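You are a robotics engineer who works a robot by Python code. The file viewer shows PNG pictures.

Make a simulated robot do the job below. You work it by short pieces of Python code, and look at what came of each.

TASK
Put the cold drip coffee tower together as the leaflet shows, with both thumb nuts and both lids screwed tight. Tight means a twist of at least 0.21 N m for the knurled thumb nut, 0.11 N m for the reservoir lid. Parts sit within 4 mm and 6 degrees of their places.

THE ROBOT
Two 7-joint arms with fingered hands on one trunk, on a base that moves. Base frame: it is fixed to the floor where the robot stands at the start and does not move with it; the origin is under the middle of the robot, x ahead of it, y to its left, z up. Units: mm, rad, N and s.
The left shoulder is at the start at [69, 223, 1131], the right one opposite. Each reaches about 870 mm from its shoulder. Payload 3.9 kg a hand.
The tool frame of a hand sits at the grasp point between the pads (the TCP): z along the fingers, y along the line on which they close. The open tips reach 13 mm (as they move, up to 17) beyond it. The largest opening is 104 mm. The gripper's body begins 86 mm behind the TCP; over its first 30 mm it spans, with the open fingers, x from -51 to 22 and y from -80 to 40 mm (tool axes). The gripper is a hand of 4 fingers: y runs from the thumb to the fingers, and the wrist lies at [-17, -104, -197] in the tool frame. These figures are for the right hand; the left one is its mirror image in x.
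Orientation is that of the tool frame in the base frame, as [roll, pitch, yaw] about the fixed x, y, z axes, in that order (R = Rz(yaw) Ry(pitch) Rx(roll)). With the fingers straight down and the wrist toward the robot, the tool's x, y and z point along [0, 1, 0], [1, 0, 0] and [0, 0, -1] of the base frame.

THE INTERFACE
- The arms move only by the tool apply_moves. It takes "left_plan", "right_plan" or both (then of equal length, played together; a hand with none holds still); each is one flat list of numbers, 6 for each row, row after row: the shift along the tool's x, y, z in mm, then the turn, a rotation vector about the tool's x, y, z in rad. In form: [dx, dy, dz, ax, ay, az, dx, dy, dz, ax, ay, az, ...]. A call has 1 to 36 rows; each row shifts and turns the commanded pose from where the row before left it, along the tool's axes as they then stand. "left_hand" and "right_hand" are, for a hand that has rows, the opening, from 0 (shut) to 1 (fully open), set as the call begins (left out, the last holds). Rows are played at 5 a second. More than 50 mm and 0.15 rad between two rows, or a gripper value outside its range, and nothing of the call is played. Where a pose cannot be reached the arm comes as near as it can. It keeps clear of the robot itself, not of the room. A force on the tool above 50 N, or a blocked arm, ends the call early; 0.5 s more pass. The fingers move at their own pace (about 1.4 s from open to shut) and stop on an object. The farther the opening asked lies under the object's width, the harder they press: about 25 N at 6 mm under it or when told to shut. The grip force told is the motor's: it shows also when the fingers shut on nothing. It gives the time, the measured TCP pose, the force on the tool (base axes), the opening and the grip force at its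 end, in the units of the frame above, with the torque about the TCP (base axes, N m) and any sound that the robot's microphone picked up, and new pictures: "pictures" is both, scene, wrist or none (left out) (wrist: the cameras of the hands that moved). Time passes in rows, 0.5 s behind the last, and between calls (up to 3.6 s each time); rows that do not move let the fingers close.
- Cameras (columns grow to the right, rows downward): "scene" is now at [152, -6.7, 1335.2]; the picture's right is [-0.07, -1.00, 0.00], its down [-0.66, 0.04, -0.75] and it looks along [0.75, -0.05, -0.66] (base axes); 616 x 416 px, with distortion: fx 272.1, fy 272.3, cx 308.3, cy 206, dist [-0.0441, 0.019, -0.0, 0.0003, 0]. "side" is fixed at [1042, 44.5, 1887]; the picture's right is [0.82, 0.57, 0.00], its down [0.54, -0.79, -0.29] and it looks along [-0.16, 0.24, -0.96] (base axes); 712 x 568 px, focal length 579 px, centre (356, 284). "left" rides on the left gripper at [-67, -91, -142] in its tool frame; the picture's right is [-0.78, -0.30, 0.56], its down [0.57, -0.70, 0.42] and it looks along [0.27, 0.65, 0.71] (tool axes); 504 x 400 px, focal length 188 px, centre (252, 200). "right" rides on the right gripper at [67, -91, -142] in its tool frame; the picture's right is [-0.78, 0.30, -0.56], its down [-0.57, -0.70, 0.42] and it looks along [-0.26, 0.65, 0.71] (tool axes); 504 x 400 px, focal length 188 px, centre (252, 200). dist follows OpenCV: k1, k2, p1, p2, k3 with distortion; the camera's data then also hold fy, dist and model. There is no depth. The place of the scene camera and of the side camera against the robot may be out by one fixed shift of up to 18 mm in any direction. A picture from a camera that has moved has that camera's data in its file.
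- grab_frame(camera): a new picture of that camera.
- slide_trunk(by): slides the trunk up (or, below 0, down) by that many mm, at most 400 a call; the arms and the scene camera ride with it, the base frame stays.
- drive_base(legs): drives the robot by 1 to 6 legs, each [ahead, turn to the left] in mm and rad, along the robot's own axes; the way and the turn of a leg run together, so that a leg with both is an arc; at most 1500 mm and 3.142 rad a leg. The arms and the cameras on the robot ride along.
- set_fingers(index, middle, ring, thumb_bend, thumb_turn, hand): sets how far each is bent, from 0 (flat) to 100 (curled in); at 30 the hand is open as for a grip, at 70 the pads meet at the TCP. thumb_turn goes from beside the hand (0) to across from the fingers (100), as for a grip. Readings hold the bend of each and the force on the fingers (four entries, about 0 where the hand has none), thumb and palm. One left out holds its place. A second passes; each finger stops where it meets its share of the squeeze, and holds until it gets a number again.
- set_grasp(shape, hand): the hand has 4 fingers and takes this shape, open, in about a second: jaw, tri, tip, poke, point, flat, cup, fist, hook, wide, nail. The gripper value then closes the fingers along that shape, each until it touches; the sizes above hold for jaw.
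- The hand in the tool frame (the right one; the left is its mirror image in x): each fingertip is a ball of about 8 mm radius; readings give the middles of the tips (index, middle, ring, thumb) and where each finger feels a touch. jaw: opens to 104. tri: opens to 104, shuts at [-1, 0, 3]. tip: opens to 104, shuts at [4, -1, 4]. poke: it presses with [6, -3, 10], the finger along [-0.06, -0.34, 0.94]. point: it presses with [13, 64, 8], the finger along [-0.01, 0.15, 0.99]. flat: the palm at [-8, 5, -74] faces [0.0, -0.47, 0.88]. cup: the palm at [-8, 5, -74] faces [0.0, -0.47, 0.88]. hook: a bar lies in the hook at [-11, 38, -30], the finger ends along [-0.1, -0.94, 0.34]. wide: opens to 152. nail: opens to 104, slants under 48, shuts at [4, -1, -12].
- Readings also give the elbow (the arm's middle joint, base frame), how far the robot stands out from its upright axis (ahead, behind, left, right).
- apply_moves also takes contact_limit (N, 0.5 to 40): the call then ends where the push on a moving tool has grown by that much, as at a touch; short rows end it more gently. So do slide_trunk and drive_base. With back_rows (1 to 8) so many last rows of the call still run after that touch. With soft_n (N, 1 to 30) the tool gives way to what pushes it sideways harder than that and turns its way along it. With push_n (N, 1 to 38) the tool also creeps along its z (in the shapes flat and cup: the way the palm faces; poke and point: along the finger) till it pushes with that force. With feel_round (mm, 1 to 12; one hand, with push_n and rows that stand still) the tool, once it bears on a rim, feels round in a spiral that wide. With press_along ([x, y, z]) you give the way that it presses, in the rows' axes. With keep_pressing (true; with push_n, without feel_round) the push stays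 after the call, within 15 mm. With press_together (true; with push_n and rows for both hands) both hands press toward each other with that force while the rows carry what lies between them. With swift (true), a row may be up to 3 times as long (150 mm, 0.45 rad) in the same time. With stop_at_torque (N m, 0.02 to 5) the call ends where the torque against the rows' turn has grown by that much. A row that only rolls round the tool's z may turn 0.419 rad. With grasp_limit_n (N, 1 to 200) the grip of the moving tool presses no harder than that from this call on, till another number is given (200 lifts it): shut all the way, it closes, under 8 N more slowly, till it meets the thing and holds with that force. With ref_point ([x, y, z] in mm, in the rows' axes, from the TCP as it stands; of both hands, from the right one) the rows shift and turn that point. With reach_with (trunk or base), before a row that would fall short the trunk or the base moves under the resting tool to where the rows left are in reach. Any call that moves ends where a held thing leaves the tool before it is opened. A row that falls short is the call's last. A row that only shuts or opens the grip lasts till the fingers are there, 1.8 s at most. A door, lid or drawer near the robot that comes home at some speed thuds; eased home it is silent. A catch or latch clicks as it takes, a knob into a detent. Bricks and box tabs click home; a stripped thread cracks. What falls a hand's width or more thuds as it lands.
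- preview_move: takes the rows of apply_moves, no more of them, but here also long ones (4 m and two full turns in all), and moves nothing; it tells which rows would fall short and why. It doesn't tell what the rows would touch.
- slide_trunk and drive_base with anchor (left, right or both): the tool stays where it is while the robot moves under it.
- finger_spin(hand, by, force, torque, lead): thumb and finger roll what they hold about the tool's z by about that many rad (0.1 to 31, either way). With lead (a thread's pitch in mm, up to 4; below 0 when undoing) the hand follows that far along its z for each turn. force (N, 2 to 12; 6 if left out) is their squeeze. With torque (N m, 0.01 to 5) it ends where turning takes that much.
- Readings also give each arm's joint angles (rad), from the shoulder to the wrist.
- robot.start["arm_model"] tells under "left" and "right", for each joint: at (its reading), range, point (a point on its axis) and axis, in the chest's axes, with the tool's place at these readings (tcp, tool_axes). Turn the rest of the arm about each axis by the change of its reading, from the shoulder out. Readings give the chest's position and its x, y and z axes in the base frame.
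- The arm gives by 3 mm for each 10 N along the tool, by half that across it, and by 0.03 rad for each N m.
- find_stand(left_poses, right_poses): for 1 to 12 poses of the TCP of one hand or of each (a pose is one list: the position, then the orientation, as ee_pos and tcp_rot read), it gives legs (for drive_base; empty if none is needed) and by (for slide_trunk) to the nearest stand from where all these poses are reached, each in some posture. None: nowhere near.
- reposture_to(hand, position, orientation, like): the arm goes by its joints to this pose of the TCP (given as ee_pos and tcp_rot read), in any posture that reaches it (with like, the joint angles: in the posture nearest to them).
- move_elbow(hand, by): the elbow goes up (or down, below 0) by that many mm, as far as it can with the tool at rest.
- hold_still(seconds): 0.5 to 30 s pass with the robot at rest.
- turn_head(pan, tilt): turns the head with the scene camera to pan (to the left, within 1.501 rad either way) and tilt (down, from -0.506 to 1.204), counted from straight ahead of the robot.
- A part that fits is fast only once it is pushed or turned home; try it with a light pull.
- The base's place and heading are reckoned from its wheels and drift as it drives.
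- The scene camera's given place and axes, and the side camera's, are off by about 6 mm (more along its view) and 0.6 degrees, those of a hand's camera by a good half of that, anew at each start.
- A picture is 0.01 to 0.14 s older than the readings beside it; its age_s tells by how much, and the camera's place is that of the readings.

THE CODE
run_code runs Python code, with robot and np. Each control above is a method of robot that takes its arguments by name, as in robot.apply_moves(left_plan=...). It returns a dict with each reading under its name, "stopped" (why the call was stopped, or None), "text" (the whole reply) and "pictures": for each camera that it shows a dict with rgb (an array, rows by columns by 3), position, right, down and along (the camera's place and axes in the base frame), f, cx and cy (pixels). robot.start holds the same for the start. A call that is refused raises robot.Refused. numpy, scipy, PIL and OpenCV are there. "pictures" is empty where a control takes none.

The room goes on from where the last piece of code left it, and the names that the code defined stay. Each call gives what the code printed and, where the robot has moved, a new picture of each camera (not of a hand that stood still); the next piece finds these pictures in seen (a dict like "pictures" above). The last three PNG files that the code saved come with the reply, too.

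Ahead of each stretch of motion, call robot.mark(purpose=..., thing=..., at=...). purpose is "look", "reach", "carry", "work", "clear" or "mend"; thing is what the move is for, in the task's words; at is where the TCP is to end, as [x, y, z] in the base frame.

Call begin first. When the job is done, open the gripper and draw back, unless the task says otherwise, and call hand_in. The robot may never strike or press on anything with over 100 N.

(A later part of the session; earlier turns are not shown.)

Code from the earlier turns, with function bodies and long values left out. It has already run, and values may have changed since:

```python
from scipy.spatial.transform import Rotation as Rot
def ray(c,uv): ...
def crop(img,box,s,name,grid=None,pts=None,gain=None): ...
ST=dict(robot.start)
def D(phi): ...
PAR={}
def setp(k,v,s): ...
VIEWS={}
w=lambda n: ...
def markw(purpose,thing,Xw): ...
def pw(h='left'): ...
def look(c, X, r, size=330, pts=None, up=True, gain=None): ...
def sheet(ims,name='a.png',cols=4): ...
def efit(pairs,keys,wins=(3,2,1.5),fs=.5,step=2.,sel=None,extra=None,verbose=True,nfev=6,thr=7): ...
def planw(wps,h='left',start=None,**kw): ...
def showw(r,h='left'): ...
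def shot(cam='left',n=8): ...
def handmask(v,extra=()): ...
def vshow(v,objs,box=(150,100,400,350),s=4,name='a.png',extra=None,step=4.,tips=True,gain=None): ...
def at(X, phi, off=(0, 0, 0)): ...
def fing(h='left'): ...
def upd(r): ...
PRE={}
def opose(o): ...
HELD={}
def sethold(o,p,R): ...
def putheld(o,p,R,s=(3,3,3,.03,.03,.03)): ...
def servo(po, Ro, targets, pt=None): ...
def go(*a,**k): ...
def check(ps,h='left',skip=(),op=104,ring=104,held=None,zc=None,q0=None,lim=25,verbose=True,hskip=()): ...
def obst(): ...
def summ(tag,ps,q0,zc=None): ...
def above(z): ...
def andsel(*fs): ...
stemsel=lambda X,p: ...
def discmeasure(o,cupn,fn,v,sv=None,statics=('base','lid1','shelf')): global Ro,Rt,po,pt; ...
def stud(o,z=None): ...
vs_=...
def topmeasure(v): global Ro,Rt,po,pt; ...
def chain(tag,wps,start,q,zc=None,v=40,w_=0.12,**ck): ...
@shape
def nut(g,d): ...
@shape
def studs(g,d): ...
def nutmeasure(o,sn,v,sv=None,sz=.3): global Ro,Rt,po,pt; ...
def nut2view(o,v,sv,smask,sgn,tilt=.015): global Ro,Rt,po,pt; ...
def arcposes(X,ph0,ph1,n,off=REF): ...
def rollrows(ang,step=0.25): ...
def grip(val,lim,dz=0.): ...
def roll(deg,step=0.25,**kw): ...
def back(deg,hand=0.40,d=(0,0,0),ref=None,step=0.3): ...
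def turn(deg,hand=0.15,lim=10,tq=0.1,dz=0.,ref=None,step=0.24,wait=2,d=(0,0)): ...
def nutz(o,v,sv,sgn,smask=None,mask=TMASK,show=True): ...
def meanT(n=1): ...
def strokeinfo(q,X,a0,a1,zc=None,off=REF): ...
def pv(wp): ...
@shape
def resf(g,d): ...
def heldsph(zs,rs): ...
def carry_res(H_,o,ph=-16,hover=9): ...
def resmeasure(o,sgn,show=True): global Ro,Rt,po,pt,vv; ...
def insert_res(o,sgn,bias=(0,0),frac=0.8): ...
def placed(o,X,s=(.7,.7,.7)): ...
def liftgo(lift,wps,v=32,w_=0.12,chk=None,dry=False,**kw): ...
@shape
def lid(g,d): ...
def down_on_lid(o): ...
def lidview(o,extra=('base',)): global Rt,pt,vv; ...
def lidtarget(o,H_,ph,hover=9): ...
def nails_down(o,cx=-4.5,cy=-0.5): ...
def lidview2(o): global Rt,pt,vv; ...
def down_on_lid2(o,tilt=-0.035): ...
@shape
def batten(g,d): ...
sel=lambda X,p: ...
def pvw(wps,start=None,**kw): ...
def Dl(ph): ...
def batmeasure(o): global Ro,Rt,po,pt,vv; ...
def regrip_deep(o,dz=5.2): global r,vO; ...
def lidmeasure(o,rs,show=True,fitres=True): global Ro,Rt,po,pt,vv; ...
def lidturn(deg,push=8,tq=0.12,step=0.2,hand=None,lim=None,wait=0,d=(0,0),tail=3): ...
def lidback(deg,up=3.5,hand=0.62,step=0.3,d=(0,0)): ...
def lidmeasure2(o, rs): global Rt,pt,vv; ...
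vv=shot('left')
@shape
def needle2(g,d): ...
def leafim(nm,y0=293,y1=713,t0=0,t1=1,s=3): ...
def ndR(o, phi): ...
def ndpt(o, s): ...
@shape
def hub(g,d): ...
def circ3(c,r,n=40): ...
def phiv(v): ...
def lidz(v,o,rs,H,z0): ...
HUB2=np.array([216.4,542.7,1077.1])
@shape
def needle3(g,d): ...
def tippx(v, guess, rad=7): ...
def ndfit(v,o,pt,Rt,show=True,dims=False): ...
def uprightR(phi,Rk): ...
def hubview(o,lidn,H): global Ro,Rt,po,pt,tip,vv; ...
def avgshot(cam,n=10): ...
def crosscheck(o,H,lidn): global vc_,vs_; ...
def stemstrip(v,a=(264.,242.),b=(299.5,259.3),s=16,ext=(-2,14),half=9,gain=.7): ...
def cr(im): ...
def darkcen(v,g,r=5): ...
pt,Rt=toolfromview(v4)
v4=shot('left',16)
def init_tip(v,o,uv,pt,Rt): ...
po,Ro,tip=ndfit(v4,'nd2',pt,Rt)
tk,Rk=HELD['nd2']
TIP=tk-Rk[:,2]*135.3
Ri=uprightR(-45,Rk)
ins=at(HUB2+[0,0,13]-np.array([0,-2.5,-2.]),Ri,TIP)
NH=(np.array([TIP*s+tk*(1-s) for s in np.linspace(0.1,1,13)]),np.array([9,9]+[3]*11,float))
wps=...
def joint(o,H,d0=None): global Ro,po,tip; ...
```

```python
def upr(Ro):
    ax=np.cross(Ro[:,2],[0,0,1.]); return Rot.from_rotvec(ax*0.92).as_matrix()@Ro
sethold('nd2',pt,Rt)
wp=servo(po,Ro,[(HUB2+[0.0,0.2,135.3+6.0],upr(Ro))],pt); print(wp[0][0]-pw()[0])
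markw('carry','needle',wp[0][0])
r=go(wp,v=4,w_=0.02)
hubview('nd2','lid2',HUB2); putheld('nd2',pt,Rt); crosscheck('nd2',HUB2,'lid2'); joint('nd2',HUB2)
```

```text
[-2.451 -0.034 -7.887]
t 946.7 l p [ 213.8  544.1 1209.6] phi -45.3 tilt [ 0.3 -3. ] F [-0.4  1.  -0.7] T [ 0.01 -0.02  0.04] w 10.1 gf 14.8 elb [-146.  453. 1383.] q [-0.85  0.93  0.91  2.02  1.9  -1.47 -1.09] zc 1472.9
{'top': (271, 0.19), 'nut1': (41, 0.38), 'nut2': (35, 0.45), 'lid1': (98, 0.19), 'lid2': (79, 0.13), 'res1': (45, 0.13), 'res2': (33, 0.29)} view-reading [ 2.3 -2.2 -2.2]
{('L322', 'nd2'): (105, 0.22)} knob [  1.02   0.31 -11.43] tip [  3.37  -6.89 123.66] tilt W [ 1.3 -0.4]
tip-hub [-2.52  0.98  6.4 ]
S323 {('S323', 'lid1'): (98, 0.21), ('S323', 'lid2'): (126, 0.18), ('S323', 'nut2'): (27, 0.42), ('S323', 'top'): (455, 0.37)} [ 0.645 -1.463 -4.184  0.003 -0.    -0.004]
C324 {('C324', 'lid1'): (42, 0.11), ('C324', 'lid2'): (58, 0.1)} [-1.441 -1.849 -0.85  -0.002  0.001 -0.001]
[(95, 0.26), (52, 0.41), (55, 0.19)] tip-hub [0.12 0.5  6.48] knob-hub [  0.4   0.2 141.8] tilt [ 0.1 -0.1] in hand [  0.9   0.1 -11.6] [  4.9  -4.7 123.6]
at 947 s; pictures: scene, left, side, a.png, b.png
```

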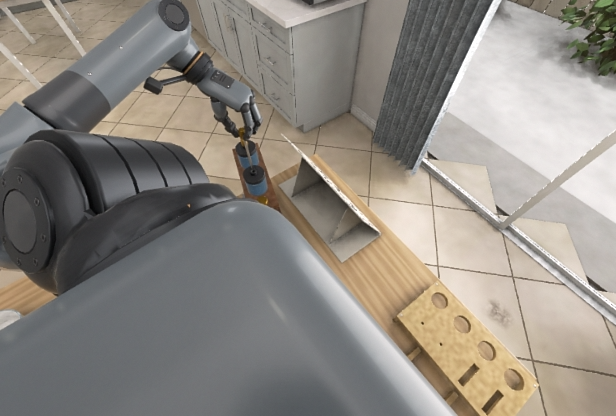

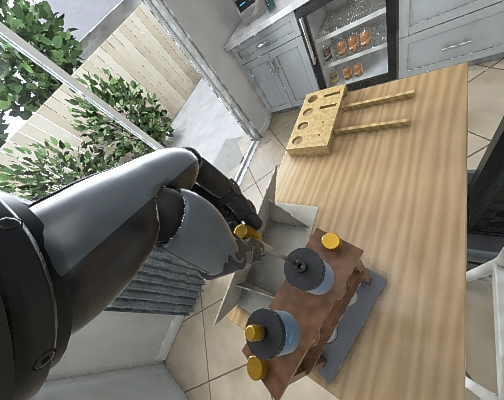

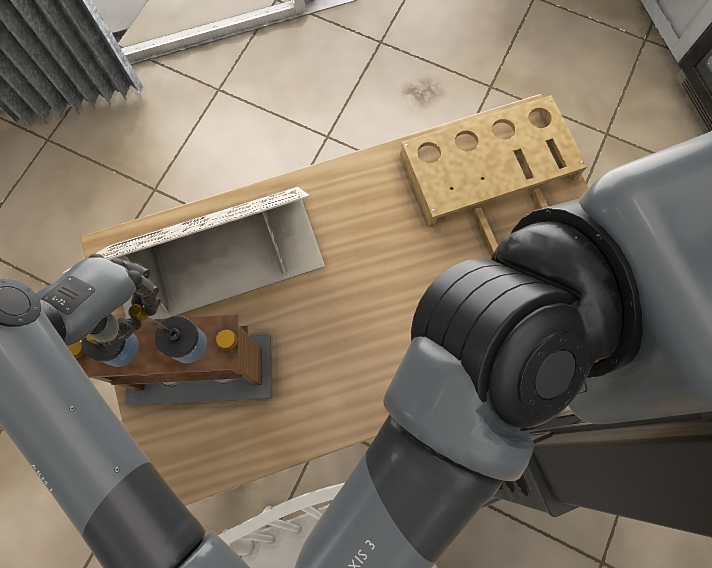

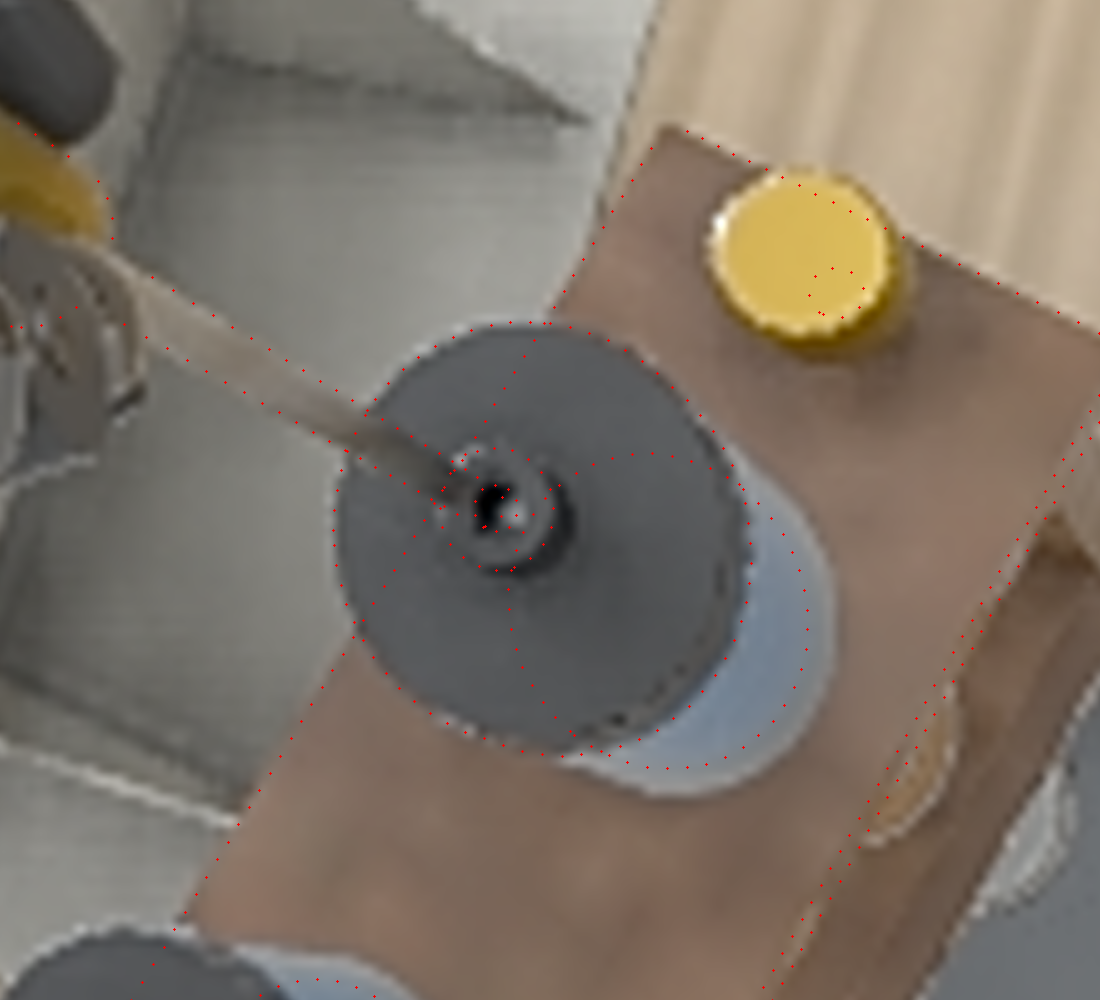

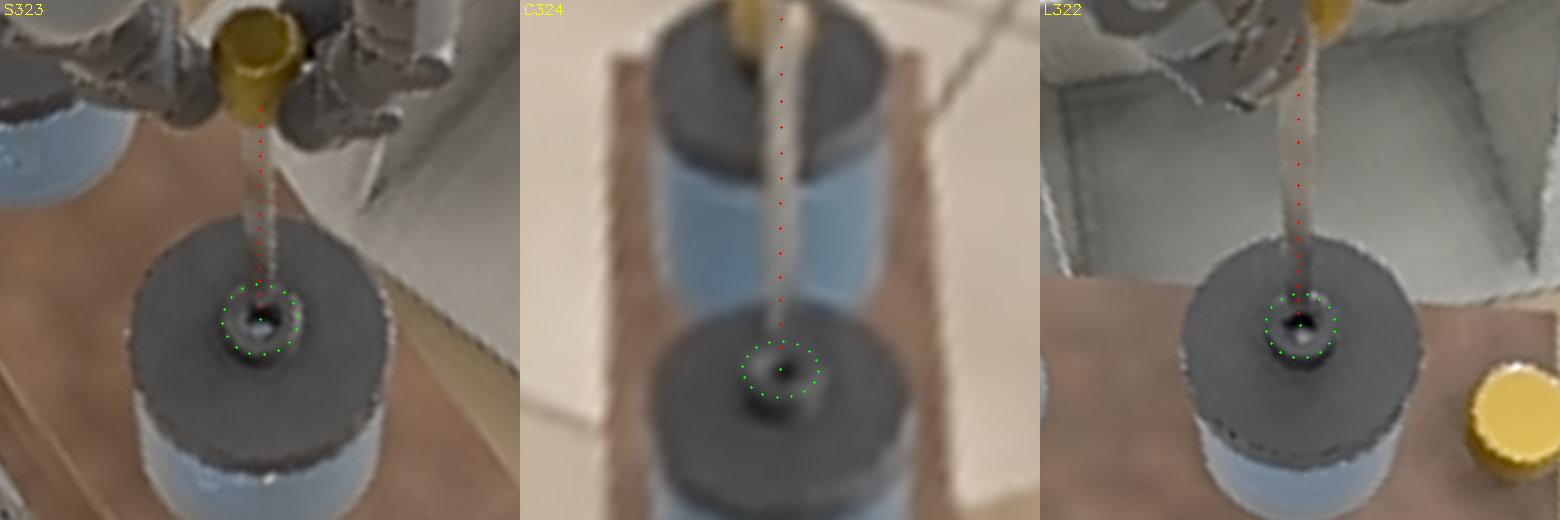

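```python
sethold('nd2',pt,Rt)
p,R=pw(); markw('carry','needle',p+[0,0,-80])
rows=[]
for i,dz in enumerate([3,3,4,4,4]+[5]*12): rows+=[float(x) for x in R.T@(np.array([0,0,-dz])+(np.array([.1,-.3,0]) if i<1 else 0))]+[0.,0.,0.]
r=upd(robot.apply_moves(left_plan=rows,contact_limit=2.2)); showw(r); fing(); print(pw()[0]-p)
hubview('nd2','lid2',HUB2); putheld('nd2',pt,Rt); crosscheck('nd2',HUB2,'lid2'); joint('nd2',HUB2)
```

```text
t 950.6 l p [ 213.7  547.2 1131.5] phi -45.3 tilt [ 0.3 -3. ] F [-0.2 -0.2 -0.7] T [-0.03  0.04  0.01] w 9.0 gf 14.6 elb [-138.  448. 1358.] q [-0.78  0.88  0.71  1.94  1.79 -1.38 -1.2 ] zc 1472.9
  tips [[-8.5, 10.1, 3.7], [10.3, 12.0, 3.8], [30.1, -3.9, -63.9], [-0.3, -14.5, 1.6]] touch [[-4.2, 7.2, 4.3], [9.3, 7.0, 3.8], None, [1.5, -7.4, 1.7]] ff [7.6, 7.7, 0.1, 0.0, 12.6, 0.0] bend [68.0, 67.0, 100.0, 65.0, 100.0]
[ -0.097   3.137 -78.1  ]
{'top': (288, 0.16), 'nut1': (49, 0.25), 'nut2': (41, 0.35), 'lid1': (114, 0.18), 'lid2': (72, 0.21), 'res1': (64, 0.17), 'res2': (48, 0.22)} view-reading [ 2.5 -3.9 -2.6]
{('L325', 'nd2'): (58, 0.28)} knob [  0.86   0.49 -11.72] tip [  3.42  -4.32 123.47] tilt W [0.7 0.5]
tip-hub [ -0.95   0.29 -71.79]
S326 {('S326', 'lid1'): (80, 0.34), ('S326', 'lid2'): (112, 0.25), ('S326', 'nut2'): (12, 0.59), ('S326', 'top'): (404, 0.36)} [ 2.53   1.857 -7.372  0.     0.001 -0.006]
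C327 {('C327', 'lid1'): (38, 0.46), ('C327', 'lid2'): (50, 0.12)} [ 0.069 -0.794 -2.102 -0.003  0.001  0.002]
[(31, 0.19), (8, 0.21), (13, 0.33)] tip-hub [  0.95  -0.51 -71.89] knob-hub [ 0.7  1.4 63.4] tilt [-0.1  0.8] in hand [  0.8   0.5 -11.6] [  4.2  -2.4 123.6]
at 951 s; pictures: scene, left, side, a.png, b.png
```

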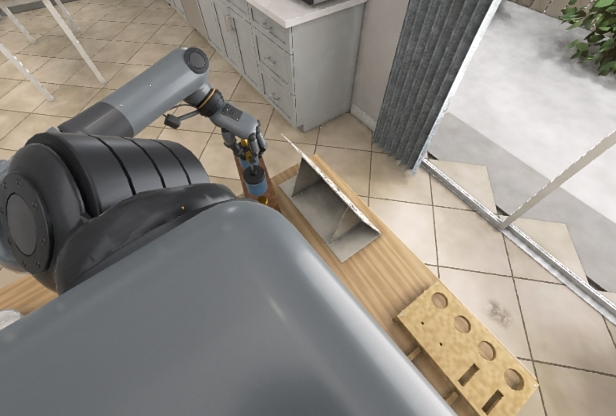

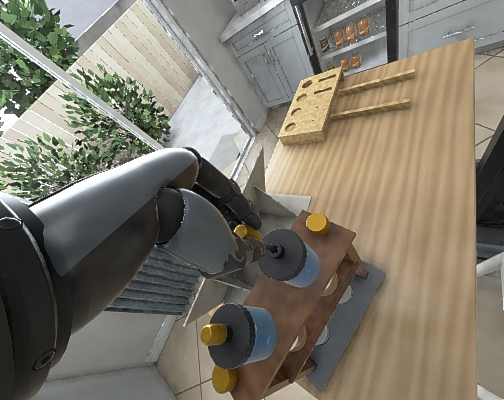

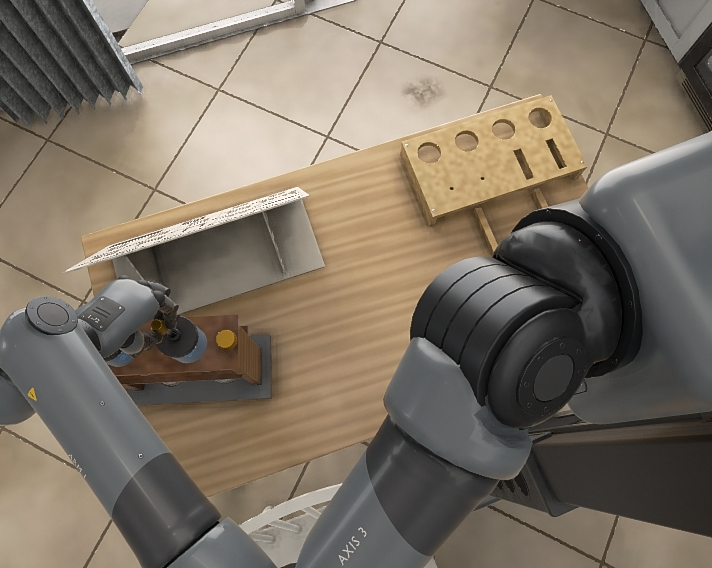

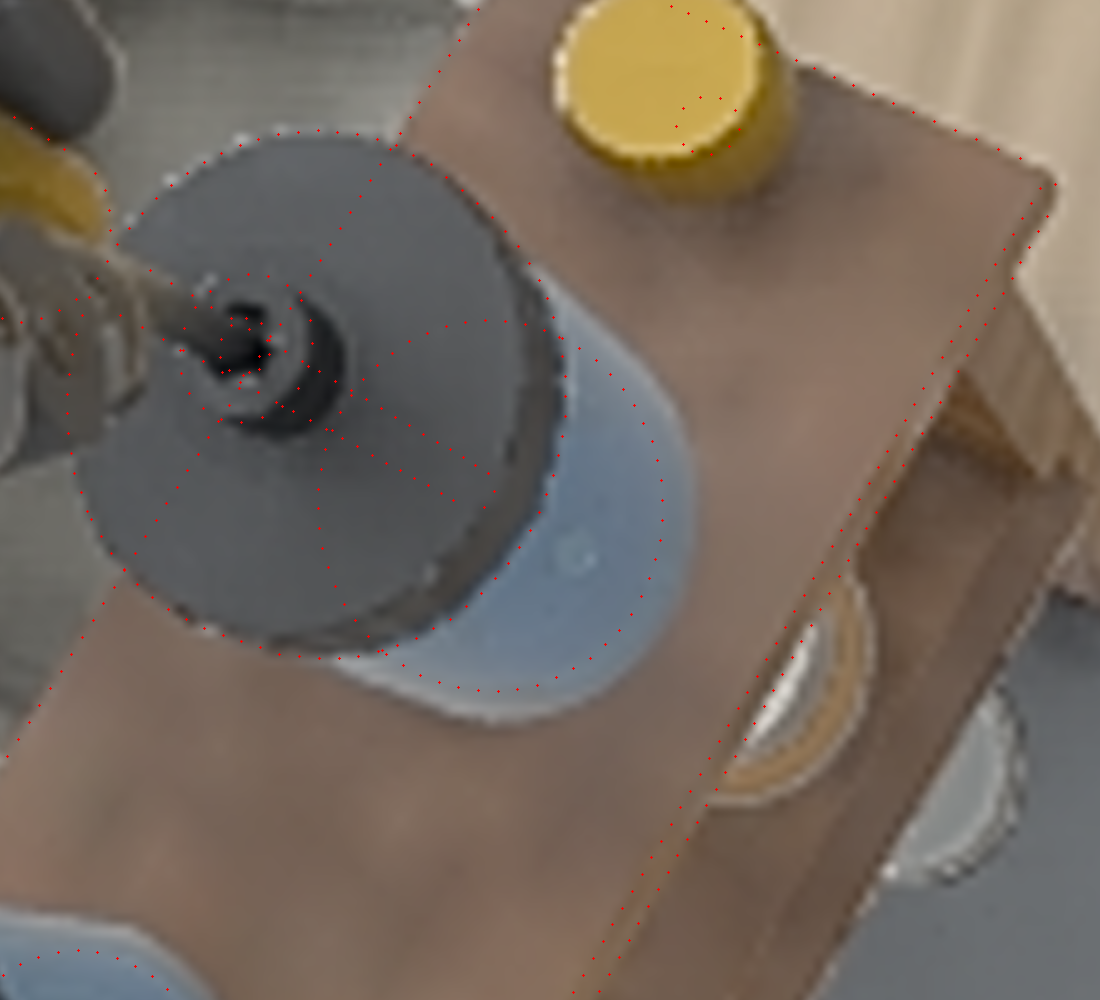

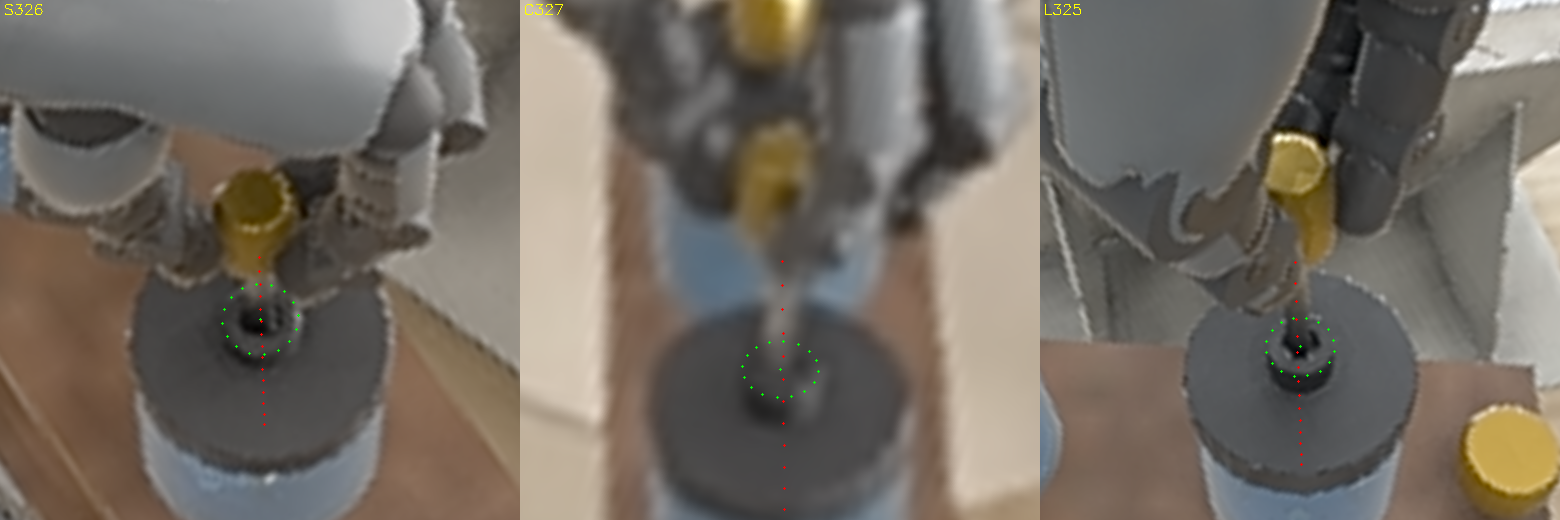

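```python
p,R=pw(); markw('carry','needle',p+[0,-1,-41.5])
rows=[]
for i,dz in enumerate([4,4,4,4,4,4,4,3,3,3,2,2,2,2,2]): rows+=[float(x) for x in R.T@(np.array([0,0,-dz])+(np.array([-.15,-.45,0]) if i<2 else 0))]+[0.,0.,0.]
r=upd(robot.apply_moves(left_plan=rows,contact_limit=2.0)); showw(r); fing(); print(pw()[0]-p)
hubview('nd2','lid2',HUB2); print('knob-hub',(po-HUB2).round(1))
vshow(vv,['nd2'],box=(215,195,315,285),s=10,name='a.png',gain=.7,step=2.,tips=False,extra=circ3(HUB2,8.3,20))
```

```text
t 954.0 l p [ 213.1  544.1 1090. ] phi -45.3 tilt [ 0.3 -3. ] F [-0.5  0.2  0.3] T [ 0.01 -0.02  0.  ] w 9.5 gf 15.2 elb [-136.  443. 1346.] q [-0.74  0.85  0.61  1.87  1.73 -1.33 -1.26] zc 1472.9
   > stopped in row 15 (left hand): the force on the tool changed by as much as was asked; the commanded pose now lies on the row's line, as far along as the tool got
  tips [[-8.7, 10.5, 4.3], [10.3, 12.0, 3.8], [30.1, -3.9, -63.9], [-0.3, -14.5, 1.6]] touch [[-3.4, 7.3, 4.3], [9.3, 7.7, 4.0], None, [1.1, -8.4, 2.0]] ff [7.4, 7.9, 0.0, 0.0, 12.7, 0.0] bend [68.0, 67.0, 100.0, 65.0, 100.0]
[ -0.624  -3.121 -41.5  ]
{'top': (304, 0.13), 'nut1': (56, 0.15), 'nut2': (21, 0.28), 'lid1': (112, 0.24), 'lid2': (56, 0.22), 'res1': (80, 0.22), 'res2': (59, 0.17)} view-reading [ 2.7 -1.7 -2.6]
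{('L328', 'nd2'): (61, 0.31)} knob [  0.69   0.33 -11.82] tip [  3.49  -5.17 123.34] tilt W [0.6 0.1]
tip-hub [  -1.28    0.13 -113.24]
knob-hub [ 0.   0.4 22.1]
at 954 s; pictures: scene, left, side, a.png
```

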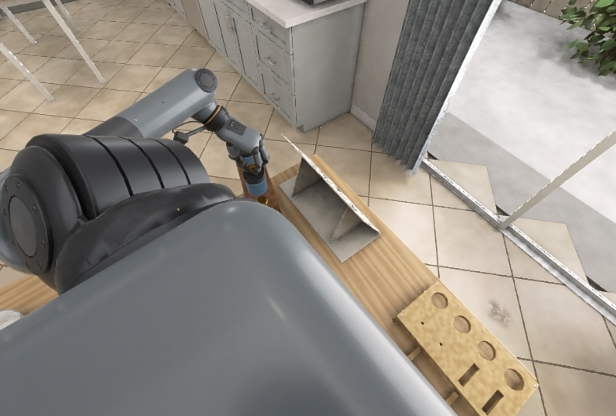

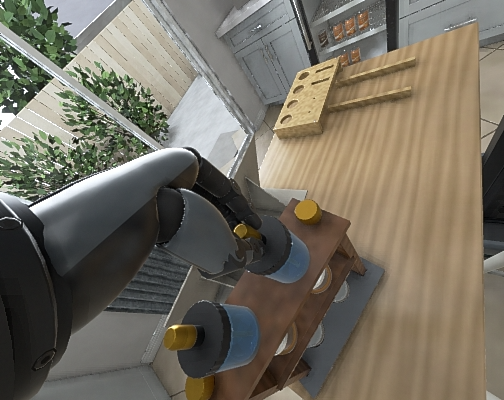

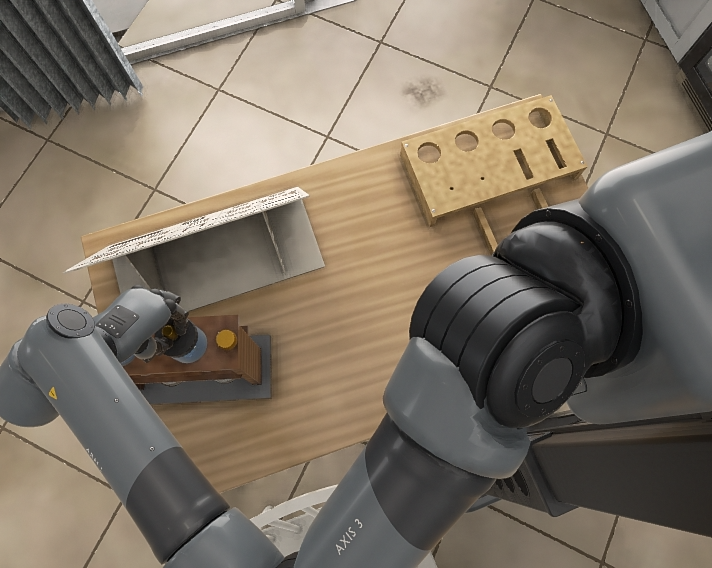

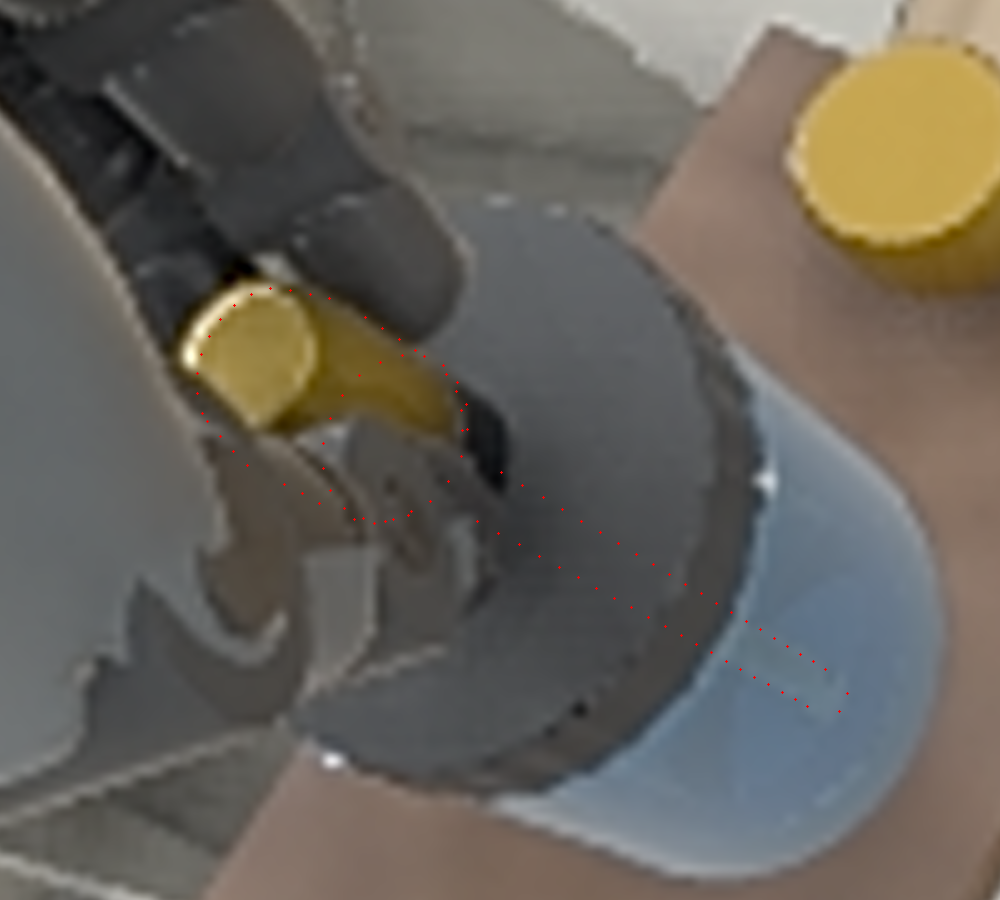

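```python
PRE.pop('nd2',None); setp('o_nd2',[216.4,542.7,1099.3,0,0,0],[1,1,1,.001,.01,.01])
print(obst()['chair'])
p,R=pw(); rows=[0.]*6*2
for dz in (6,12,17): rows+=[float(x) for x in R.T@np.array([0,0,dz])]+[0.,0.,0.]
END=np.array([45,560,1120.])
r2,ps=planw([(p+[-18,2,58],D(-45),15),(np.array([120,552,1145.]),D(-38)),(END,D(-28))],start=(p+[0,0,35],R),v=32,w=.1)
check([(p,R),(p+[0,0,15],R),(p+[0,0,35],R)]+list(ps),op=104,ring=-30,lim=70); summ('clear',ps,np.array(ST['left_joint angles']))
t=robot.preview_move(left_plan=rows+r2)['text']; print(len(rows+r2)//6,t.split('\n')[0][:200])
```

```text
((-85, 478, 438), (37, 213, 438), 0)
rows 11 ikfail [] q [-1.12  0.49  0.92  2.06  1.77 -1.34 -1.32] min|q6| 1.33 elbow [-235.  337. 1376.] near {('hand', 'lid1'): (50, 0), ('hand', 'lid2'): (22, 0), ('hand', 'nut1'): (65, 0), ('hand', 'res1'): (61, 0), ('hand', 'res2'): (31, 0), ('hand', 'nd1'): (59, 0), ('hand', 'nd2'): (17, 0)}
clear 8 bad 0 maxstep 0.13 q [-1.12  0.49  0.92  2.06  1.77 -1.34 -1.32] minq6 1.34 maxq4 2.08
13 every row is in reach
at 954 s; pictures: scene, side
```

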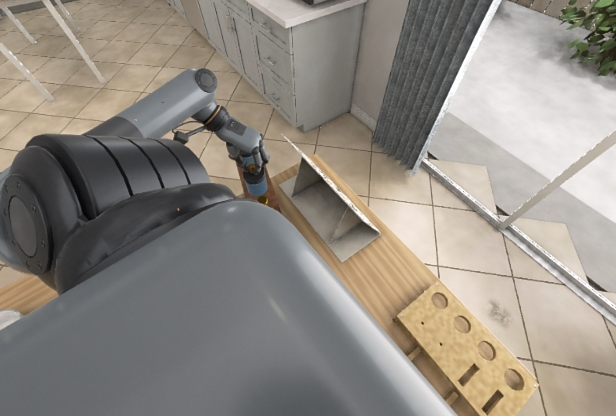

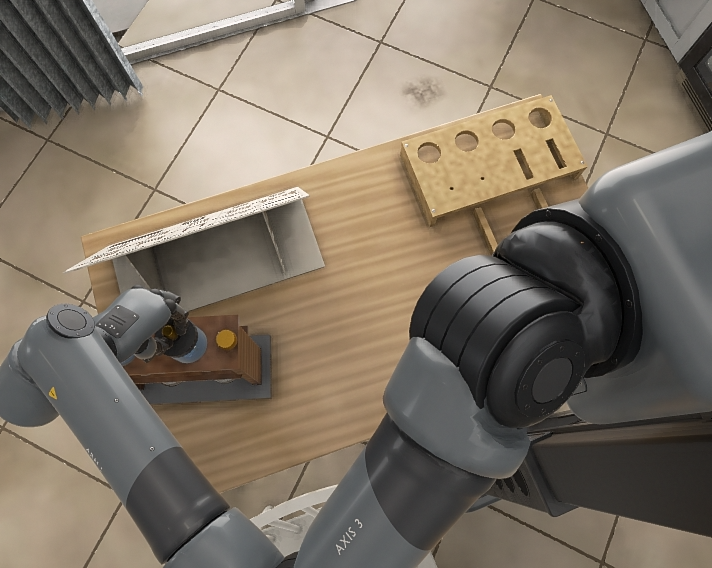

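```python
for END,ph in [((60,600,1100),0),((60,600,1060),5),((40,640,1060),-5),((70,560,1060),15),((90,500,1080),30),((30,660,1040),-15)]:
    END=np.array(END,float)
    r2,ps=planw([(p+[-18,2,58],D(-42),15),((p+END)/2*[1,1,0]+[-10,0,1140],D((ph-45)/2)),(END,D(ph))],start=(p+[0,0,35],R),v=32,w=.11)
    print(END,ph); check(ps,op=104,ring=-30,lim=60); summ('clear',ps,np.array(ST['left_joint angles']))
    t=robot.preview_move(left_plan=rows+r2)['text']; print(len(rows+r2)//6,t.split('\n')[0][:160])
    Rr=D(ph); cam=END+Rr@np.array([-67,-91,-142.]); A=np.array([[-.78,-.3,.56],[.57,-.7,.42],[.27,.65,.71]])
    print([ (lambda c:(round(252+188*c[0]/c[2]),round(200+188*c[1]/c[2])))(A@Rr.T@(np.array(X)-cam)) for X in [(245,643,1090),(216,543,1090),(245,643,900),(216,543,900),(245,643,750),(216,543,750)]])
```

```text
[  60.  600. 1100.] 0
rows 10 ikfail [] q [-1.1   0.45  0.86  2.05  1.57 -1.06 -0.91] min|q6| 1.06 elbow [-234.  327. 1364.] near {('hand', 'lid2'): (46, 5), ('hand', 'nd2'): (31, 3)}
clear 10 bad 0 maxstep 0.13 q [-1.1   0.45  0.86  2.05  1.57 -1.06 -0.91] minq6 1.06 maxq4 2.09
15 every row is in reach
[(202, 160), (254, 128), (262, 205), (303, 189), (288, 226), (323, 214)]
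[  60.  600. 1060.] 5
rows 10 ikfail [] q [-1.06  0.42  0.77  2.    1.48 -0.96 -0.87] min|q6| 0.96 elbow [-228.  320. 1349.] near {('hand', 'lid2'): (36, 5), ('hand', 'nd2'): (30, 3), ('hand', 'res2'): (47, 6)}
clear 10 bad 0 maxstep 0.13 q [-1.06  0.42  0.77  2.    1.48 -0.96 -0.87] minq6 0.96 maxq4 2.1
15 every row is in reach
[(190, 138), (246, 101), (257, 193), (302, 178), (286, 217), (324, 207)]
[  40.  640. 1060.] -5
rows 9 ikfail [] q [-0.98  0.54  0.85  1.77  1.65 -1.13 -1.15] min|q6| 1.13 elbow [-210.  358. 1346.] near {('hand', 'lid2'): (50, 3), ('hand', 'nd2'): (33, 2)}
clear 9 bad 0 maxstep 0.13 q [-0.98  0.54  0.85  1.77  1.65 -1.13 -1.15] minq6 1.13 maxq4 2.04
14 every row is in reach
[(192, 130), (246, 87), (257, 187), (299, 164), (286, 212), (321, 196)]
[  70.  560. 1060.] 15
rows 12 ikfail [] q [-1.12  0.28  0.67  2.2   1.22 -0.85 -0.58] min|q6| 0.85 elbow [-239.  276. 1347.] near {('hand', 'lid2'): (26, 7), ('hand', 'nd2'): (26, 5), ('hand', 'res2'): (36, 8)}
clear 12 bad 0 maxstep 0.13 q [-1.12  0.28  0.67  2.2   1.22 -0.85 -0.58] minq6 0.85 maxq4 2.22
17 every row is in reach
[(186, 140), (239, 115), (254, 195), (299, 187), (284, 218), (322, 215)]
[  90.  500. 1080.] 30
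rows 14 ikfail [] q [-1.11 -0.04  0.53  2.46  0.71 -0.9  -0.21] min|q6| 0.90 elbow [-222.  187. 1321.] near {('hand', 'lid2'): (25, 9), ('hand', 'nd2'): (22, 7), ('hand', 'res2'): (36, 11)}
clear 14 bad 2 maxstep 0.13 q [-1.11 -0.04  0.53  2.46  0.71 -0.9  -0.21] minq6 0.9 maxq4 2.46
19 every row is in reach
[(191, 148), (233, 142), (253, 197), (292, 202), (281, 219), (316, 226)]
[  30.  660. 1040.] -15
rows 10 ikfail [] q [-0.89  0.63  0.84  1.55  1.72 -1.25 -1.4 ] min|q6| 1.25 elbow [-187.  388. 1339.] near {('hand', 'lid2'): (52, 3), ('hand', 'nd2'): (34, 2)}
clear 10 bad 0 maxstep 0.13 q [-0.89  0.63  0.84  1.55  1.72 -1.25 -1.4 ] minq6 1.25 maxq4 2.03
15 every row is in reach
[(173, 127), (223, 77), (245, 185), (283, 157), (276, 211), (308, 190)]
at 954 s; pictures: scene, side
```

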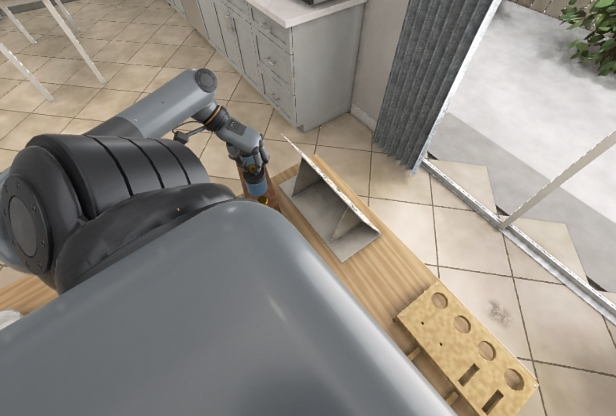

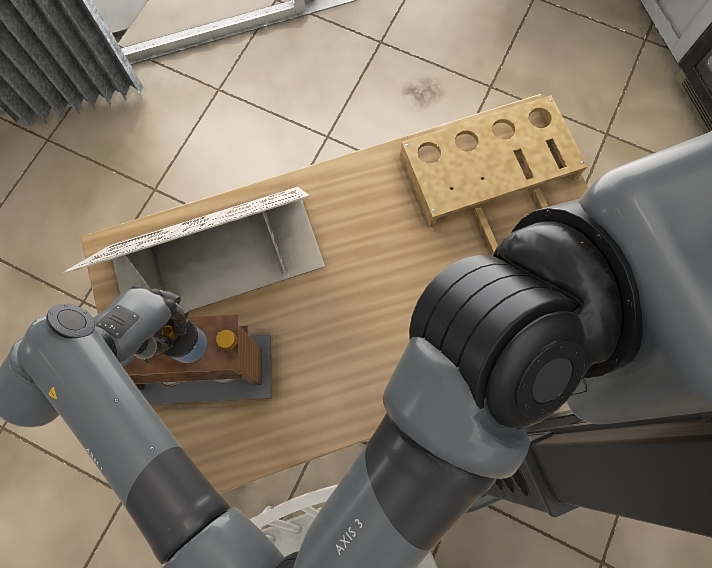

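```python
END=np.array([40,640,1070.]); ph=-8
r2,ps=planw([(p+[-18,4,60],D(-42),15),(np.array([115,592,1143.]),D(-26)),(END,D(ph))],start=(p+[0,0,35],R),v=30,w=.11)
check(ps,op=104,ring=-30,lim=60)
t=robot.preview_move(left_plan=rows+r2)['text']; assert t.startswith('every row')
markw('clear','needle',END)
r=upd(robot.apply_moves(left_plan=rows+r2,left_hand=1.0)); showw(r); fing()
vF=shot('left',16); handmask(vF); vSF=avgshot('side',8); vCF=avgshot('scene',8)
crop(VIEWS[vF],(170,55,380,275),5,'a.png',gain=.75)
crop(VIEWS[vSF],(55,295,285,420),6,'b.png',gain=.8)
```

```text
rows 10 ikfail [] q [-0.99  0.55  0.87  1.77  1.68 -1.17 -1.19] min|q6| 1.17 elbow [-210.  362. 1350.] near {('hand', 'lid2'): (53, 0), ('hand', 'nd2'): (37, 2)}
t 962.4 l p [  39.1  641.1 1070.5] phi -7.9 tilt [ 0. -0.] F [-0.2 -0.2 -0.4] T [-0.02 -0.    0.01] w 93.7 gf 0.0 elb [-199.  351. 1323.] q [-0.89  0.48  0.94  1.77  1.58 -1.28 -1.18] zc 1472.6
  tips [[-11.8, 58.8, 1.9], [11.3, 60.6, 3.3], [29.9, -7.3, -53.9], [0.2, -60.5, 1.8]] touch None ff [0.0, 0.0, 0.1, 0.0, 0.0, 0.0] bend [31.0, 30.0, 95.0, 36.0, 98.0]
at 970 s; pictures: scene, left, side, a.png, b.png
```

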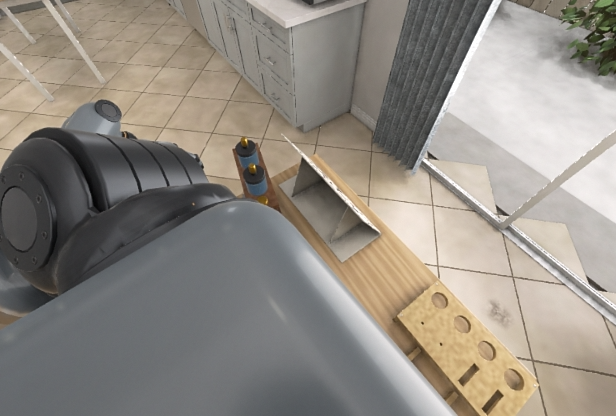

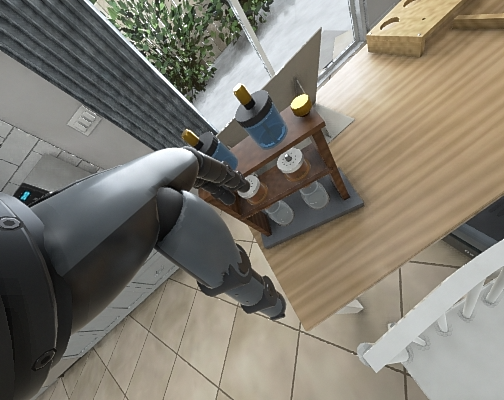

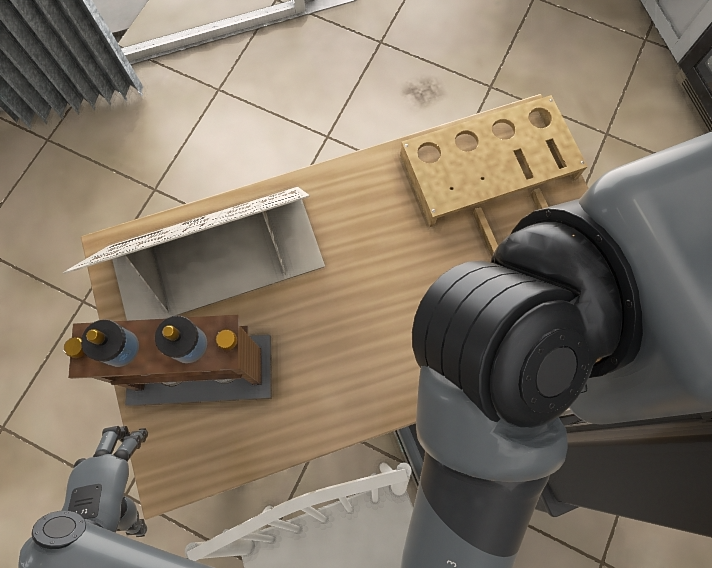

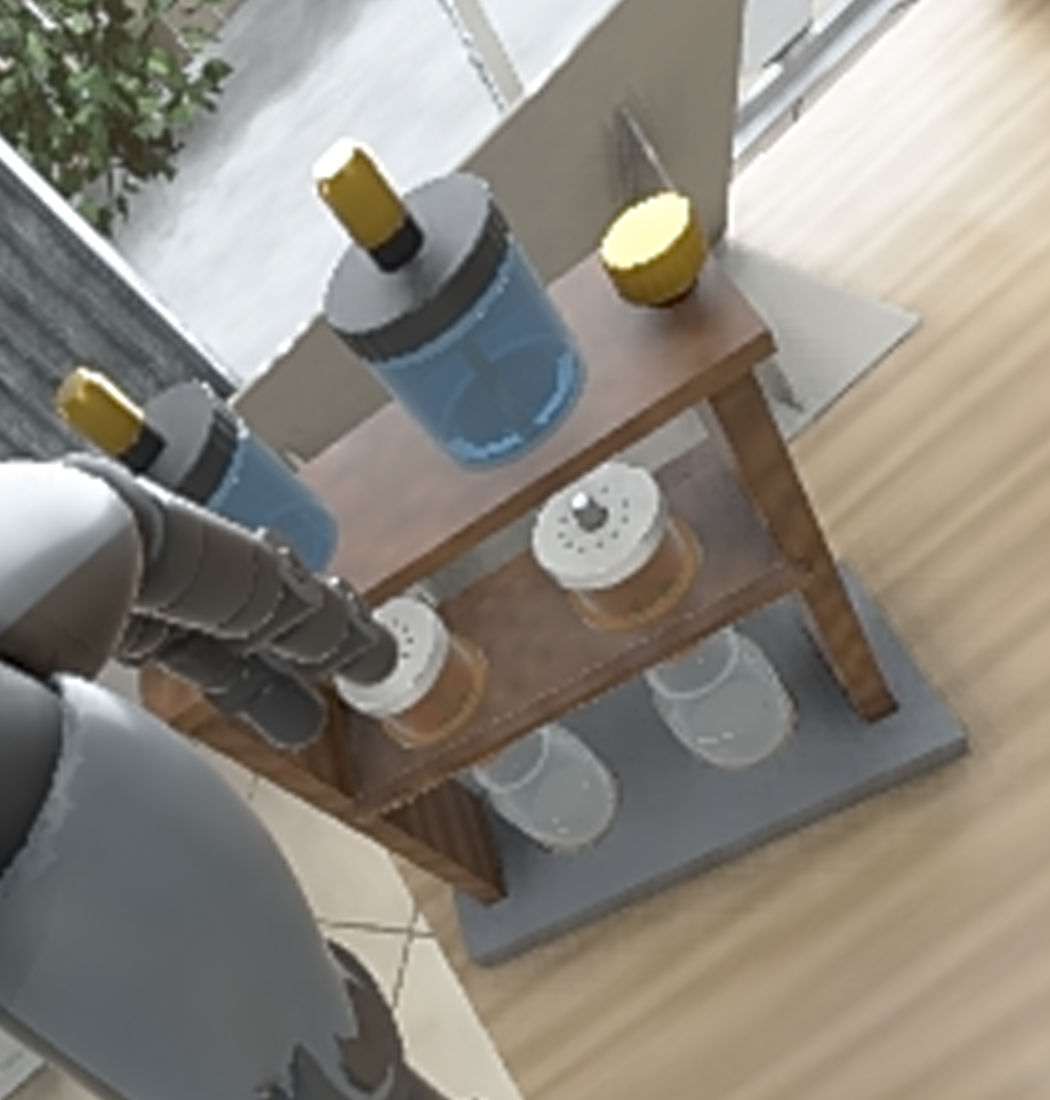

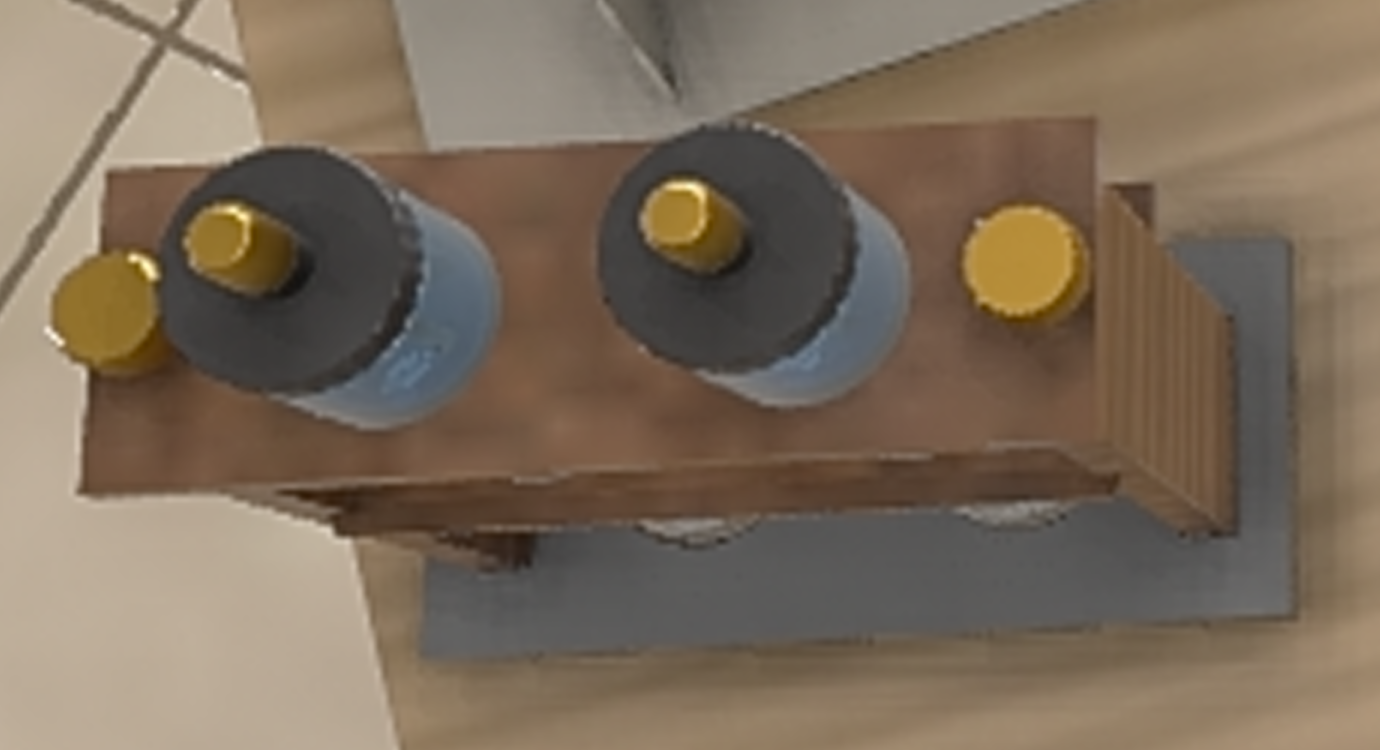

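```python
setp('v_'+vF,np.zeros(6),[3,3,3,.005,.005,.005])
allp=['lid1','lid2','res1','res2','nd1','nd2','nut2','disc1','disc2','cup1','cup2','car1','car2']
st=efit([(vF,'base'),(vF,'top'),(vF,'shelf'),(vF,'lid2'),(vF,'nut2')],['v_'+vF],wins=(3,2,1.5,1.2),fs=.4,step=1.5,verbose=False); print(st,PAR['v_'+vF].round(3))
pb,Rb=opose('base')
for o in ['base','post1','post2','shelf','top','nut1','nut2','car1','car2','cup1','cup2','f1','f2','disc1','disc2','res1','res2','lid1','lid2','nd1','nd2']:
    po,Ro=opose(o); print(o,(Rb.T@(po-pb)).round(1),'tilt',np.degrees(Ro[:2,2]).round(1))
vshow(vF,['base','top','shelf']+allp,box=(170,70,380,260),s=6,name='a.png',gain=.75,step=3.5,tips=False)
ims=[look(vF,opose(o)[0]+[0,0,dz],r_,size=420,gain=.7) for o,dz,r_ in [('nut2',8,30),('disc2',-5,50),('disc1',-5,50),('car2',25,60),('car1',25,60),('lid2',5,60)]]
sheet(ims,'b.png',3)
S0=[n for n,c in VIEWS.items() if c['cam']=='side'][0]; print(S0)
sheet([VIEWS[S0]['rgb'].clip(0,255).astype(np.uint8),VIEWS[vSF]['rgb'].clip(0,255).astype(np.uint8)],'c.png',2)
```

```text
{('L329', 'base'): (390, 0.23), ('L329', 'top'): (246, 0.16), ('L329', 'shelf'): (194, 0.25), ('L329', 'lid2'): (68, 0.2)} [ 3.015 -2.907 -1.424  0.002  0.002 -0.001]
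base [0. 0. 0.] tilt [0. 0.]
post1 [-115.2   -0.3    7.6] tilt [0.1 0.3]
post2 [115.5  -0.8   7.6] tilt [-0.2 -0.5]
shelf [  0.4  -0.7 166.9] tilt [-0.3 -0. ]
top [ -0.2  -0.4 280.5] tilt [0. 0.]
nut1 [-113.7   -0.4  281. ] tilt [0. 0.]
nut2 [113.3  -0.4 281. ] tilt [0. 0.]
car1 [52.1  0.  14.4] tilt [0. 0.]
car2 [-52.1  -0.   14.4] tilt [0. 0.]
cup1 [ 53.4  -0.4 167.2] tilt [0. 0.]
cup2 [-52.8  -1.4 167.4] tilt [0. 0.]
f1 [ 53.9   0.1 130.5] tilt [0. 0.]
f2 [-51.1  -2.2 130.5] tilt [0. 0.]
disc1 [ 53.9  -0.6 192.5] tilt [0. 0.]
disc2 [-51.9  -1.7 192.5] tilt [0. 0.]
res1 [ 52.   -0.8 277.2] tilt [0. 0.]
res2 [-52.7  -1.1 277.2] tilt [0. 0.]
lid1 [ 51.5  -0.7 334.3] tilt [0. 0.]
lid2 [-52.7  -0.1 334.1] tilt [0. 0.]
nd1 [ 51.5  -0.7 377.5] tilt [0. 0.]
nd2 [-52.7  -0.1 377.3] tilt [0. 0.]
S0
at 970 s; pictures: a.png, b.png, c.png
```

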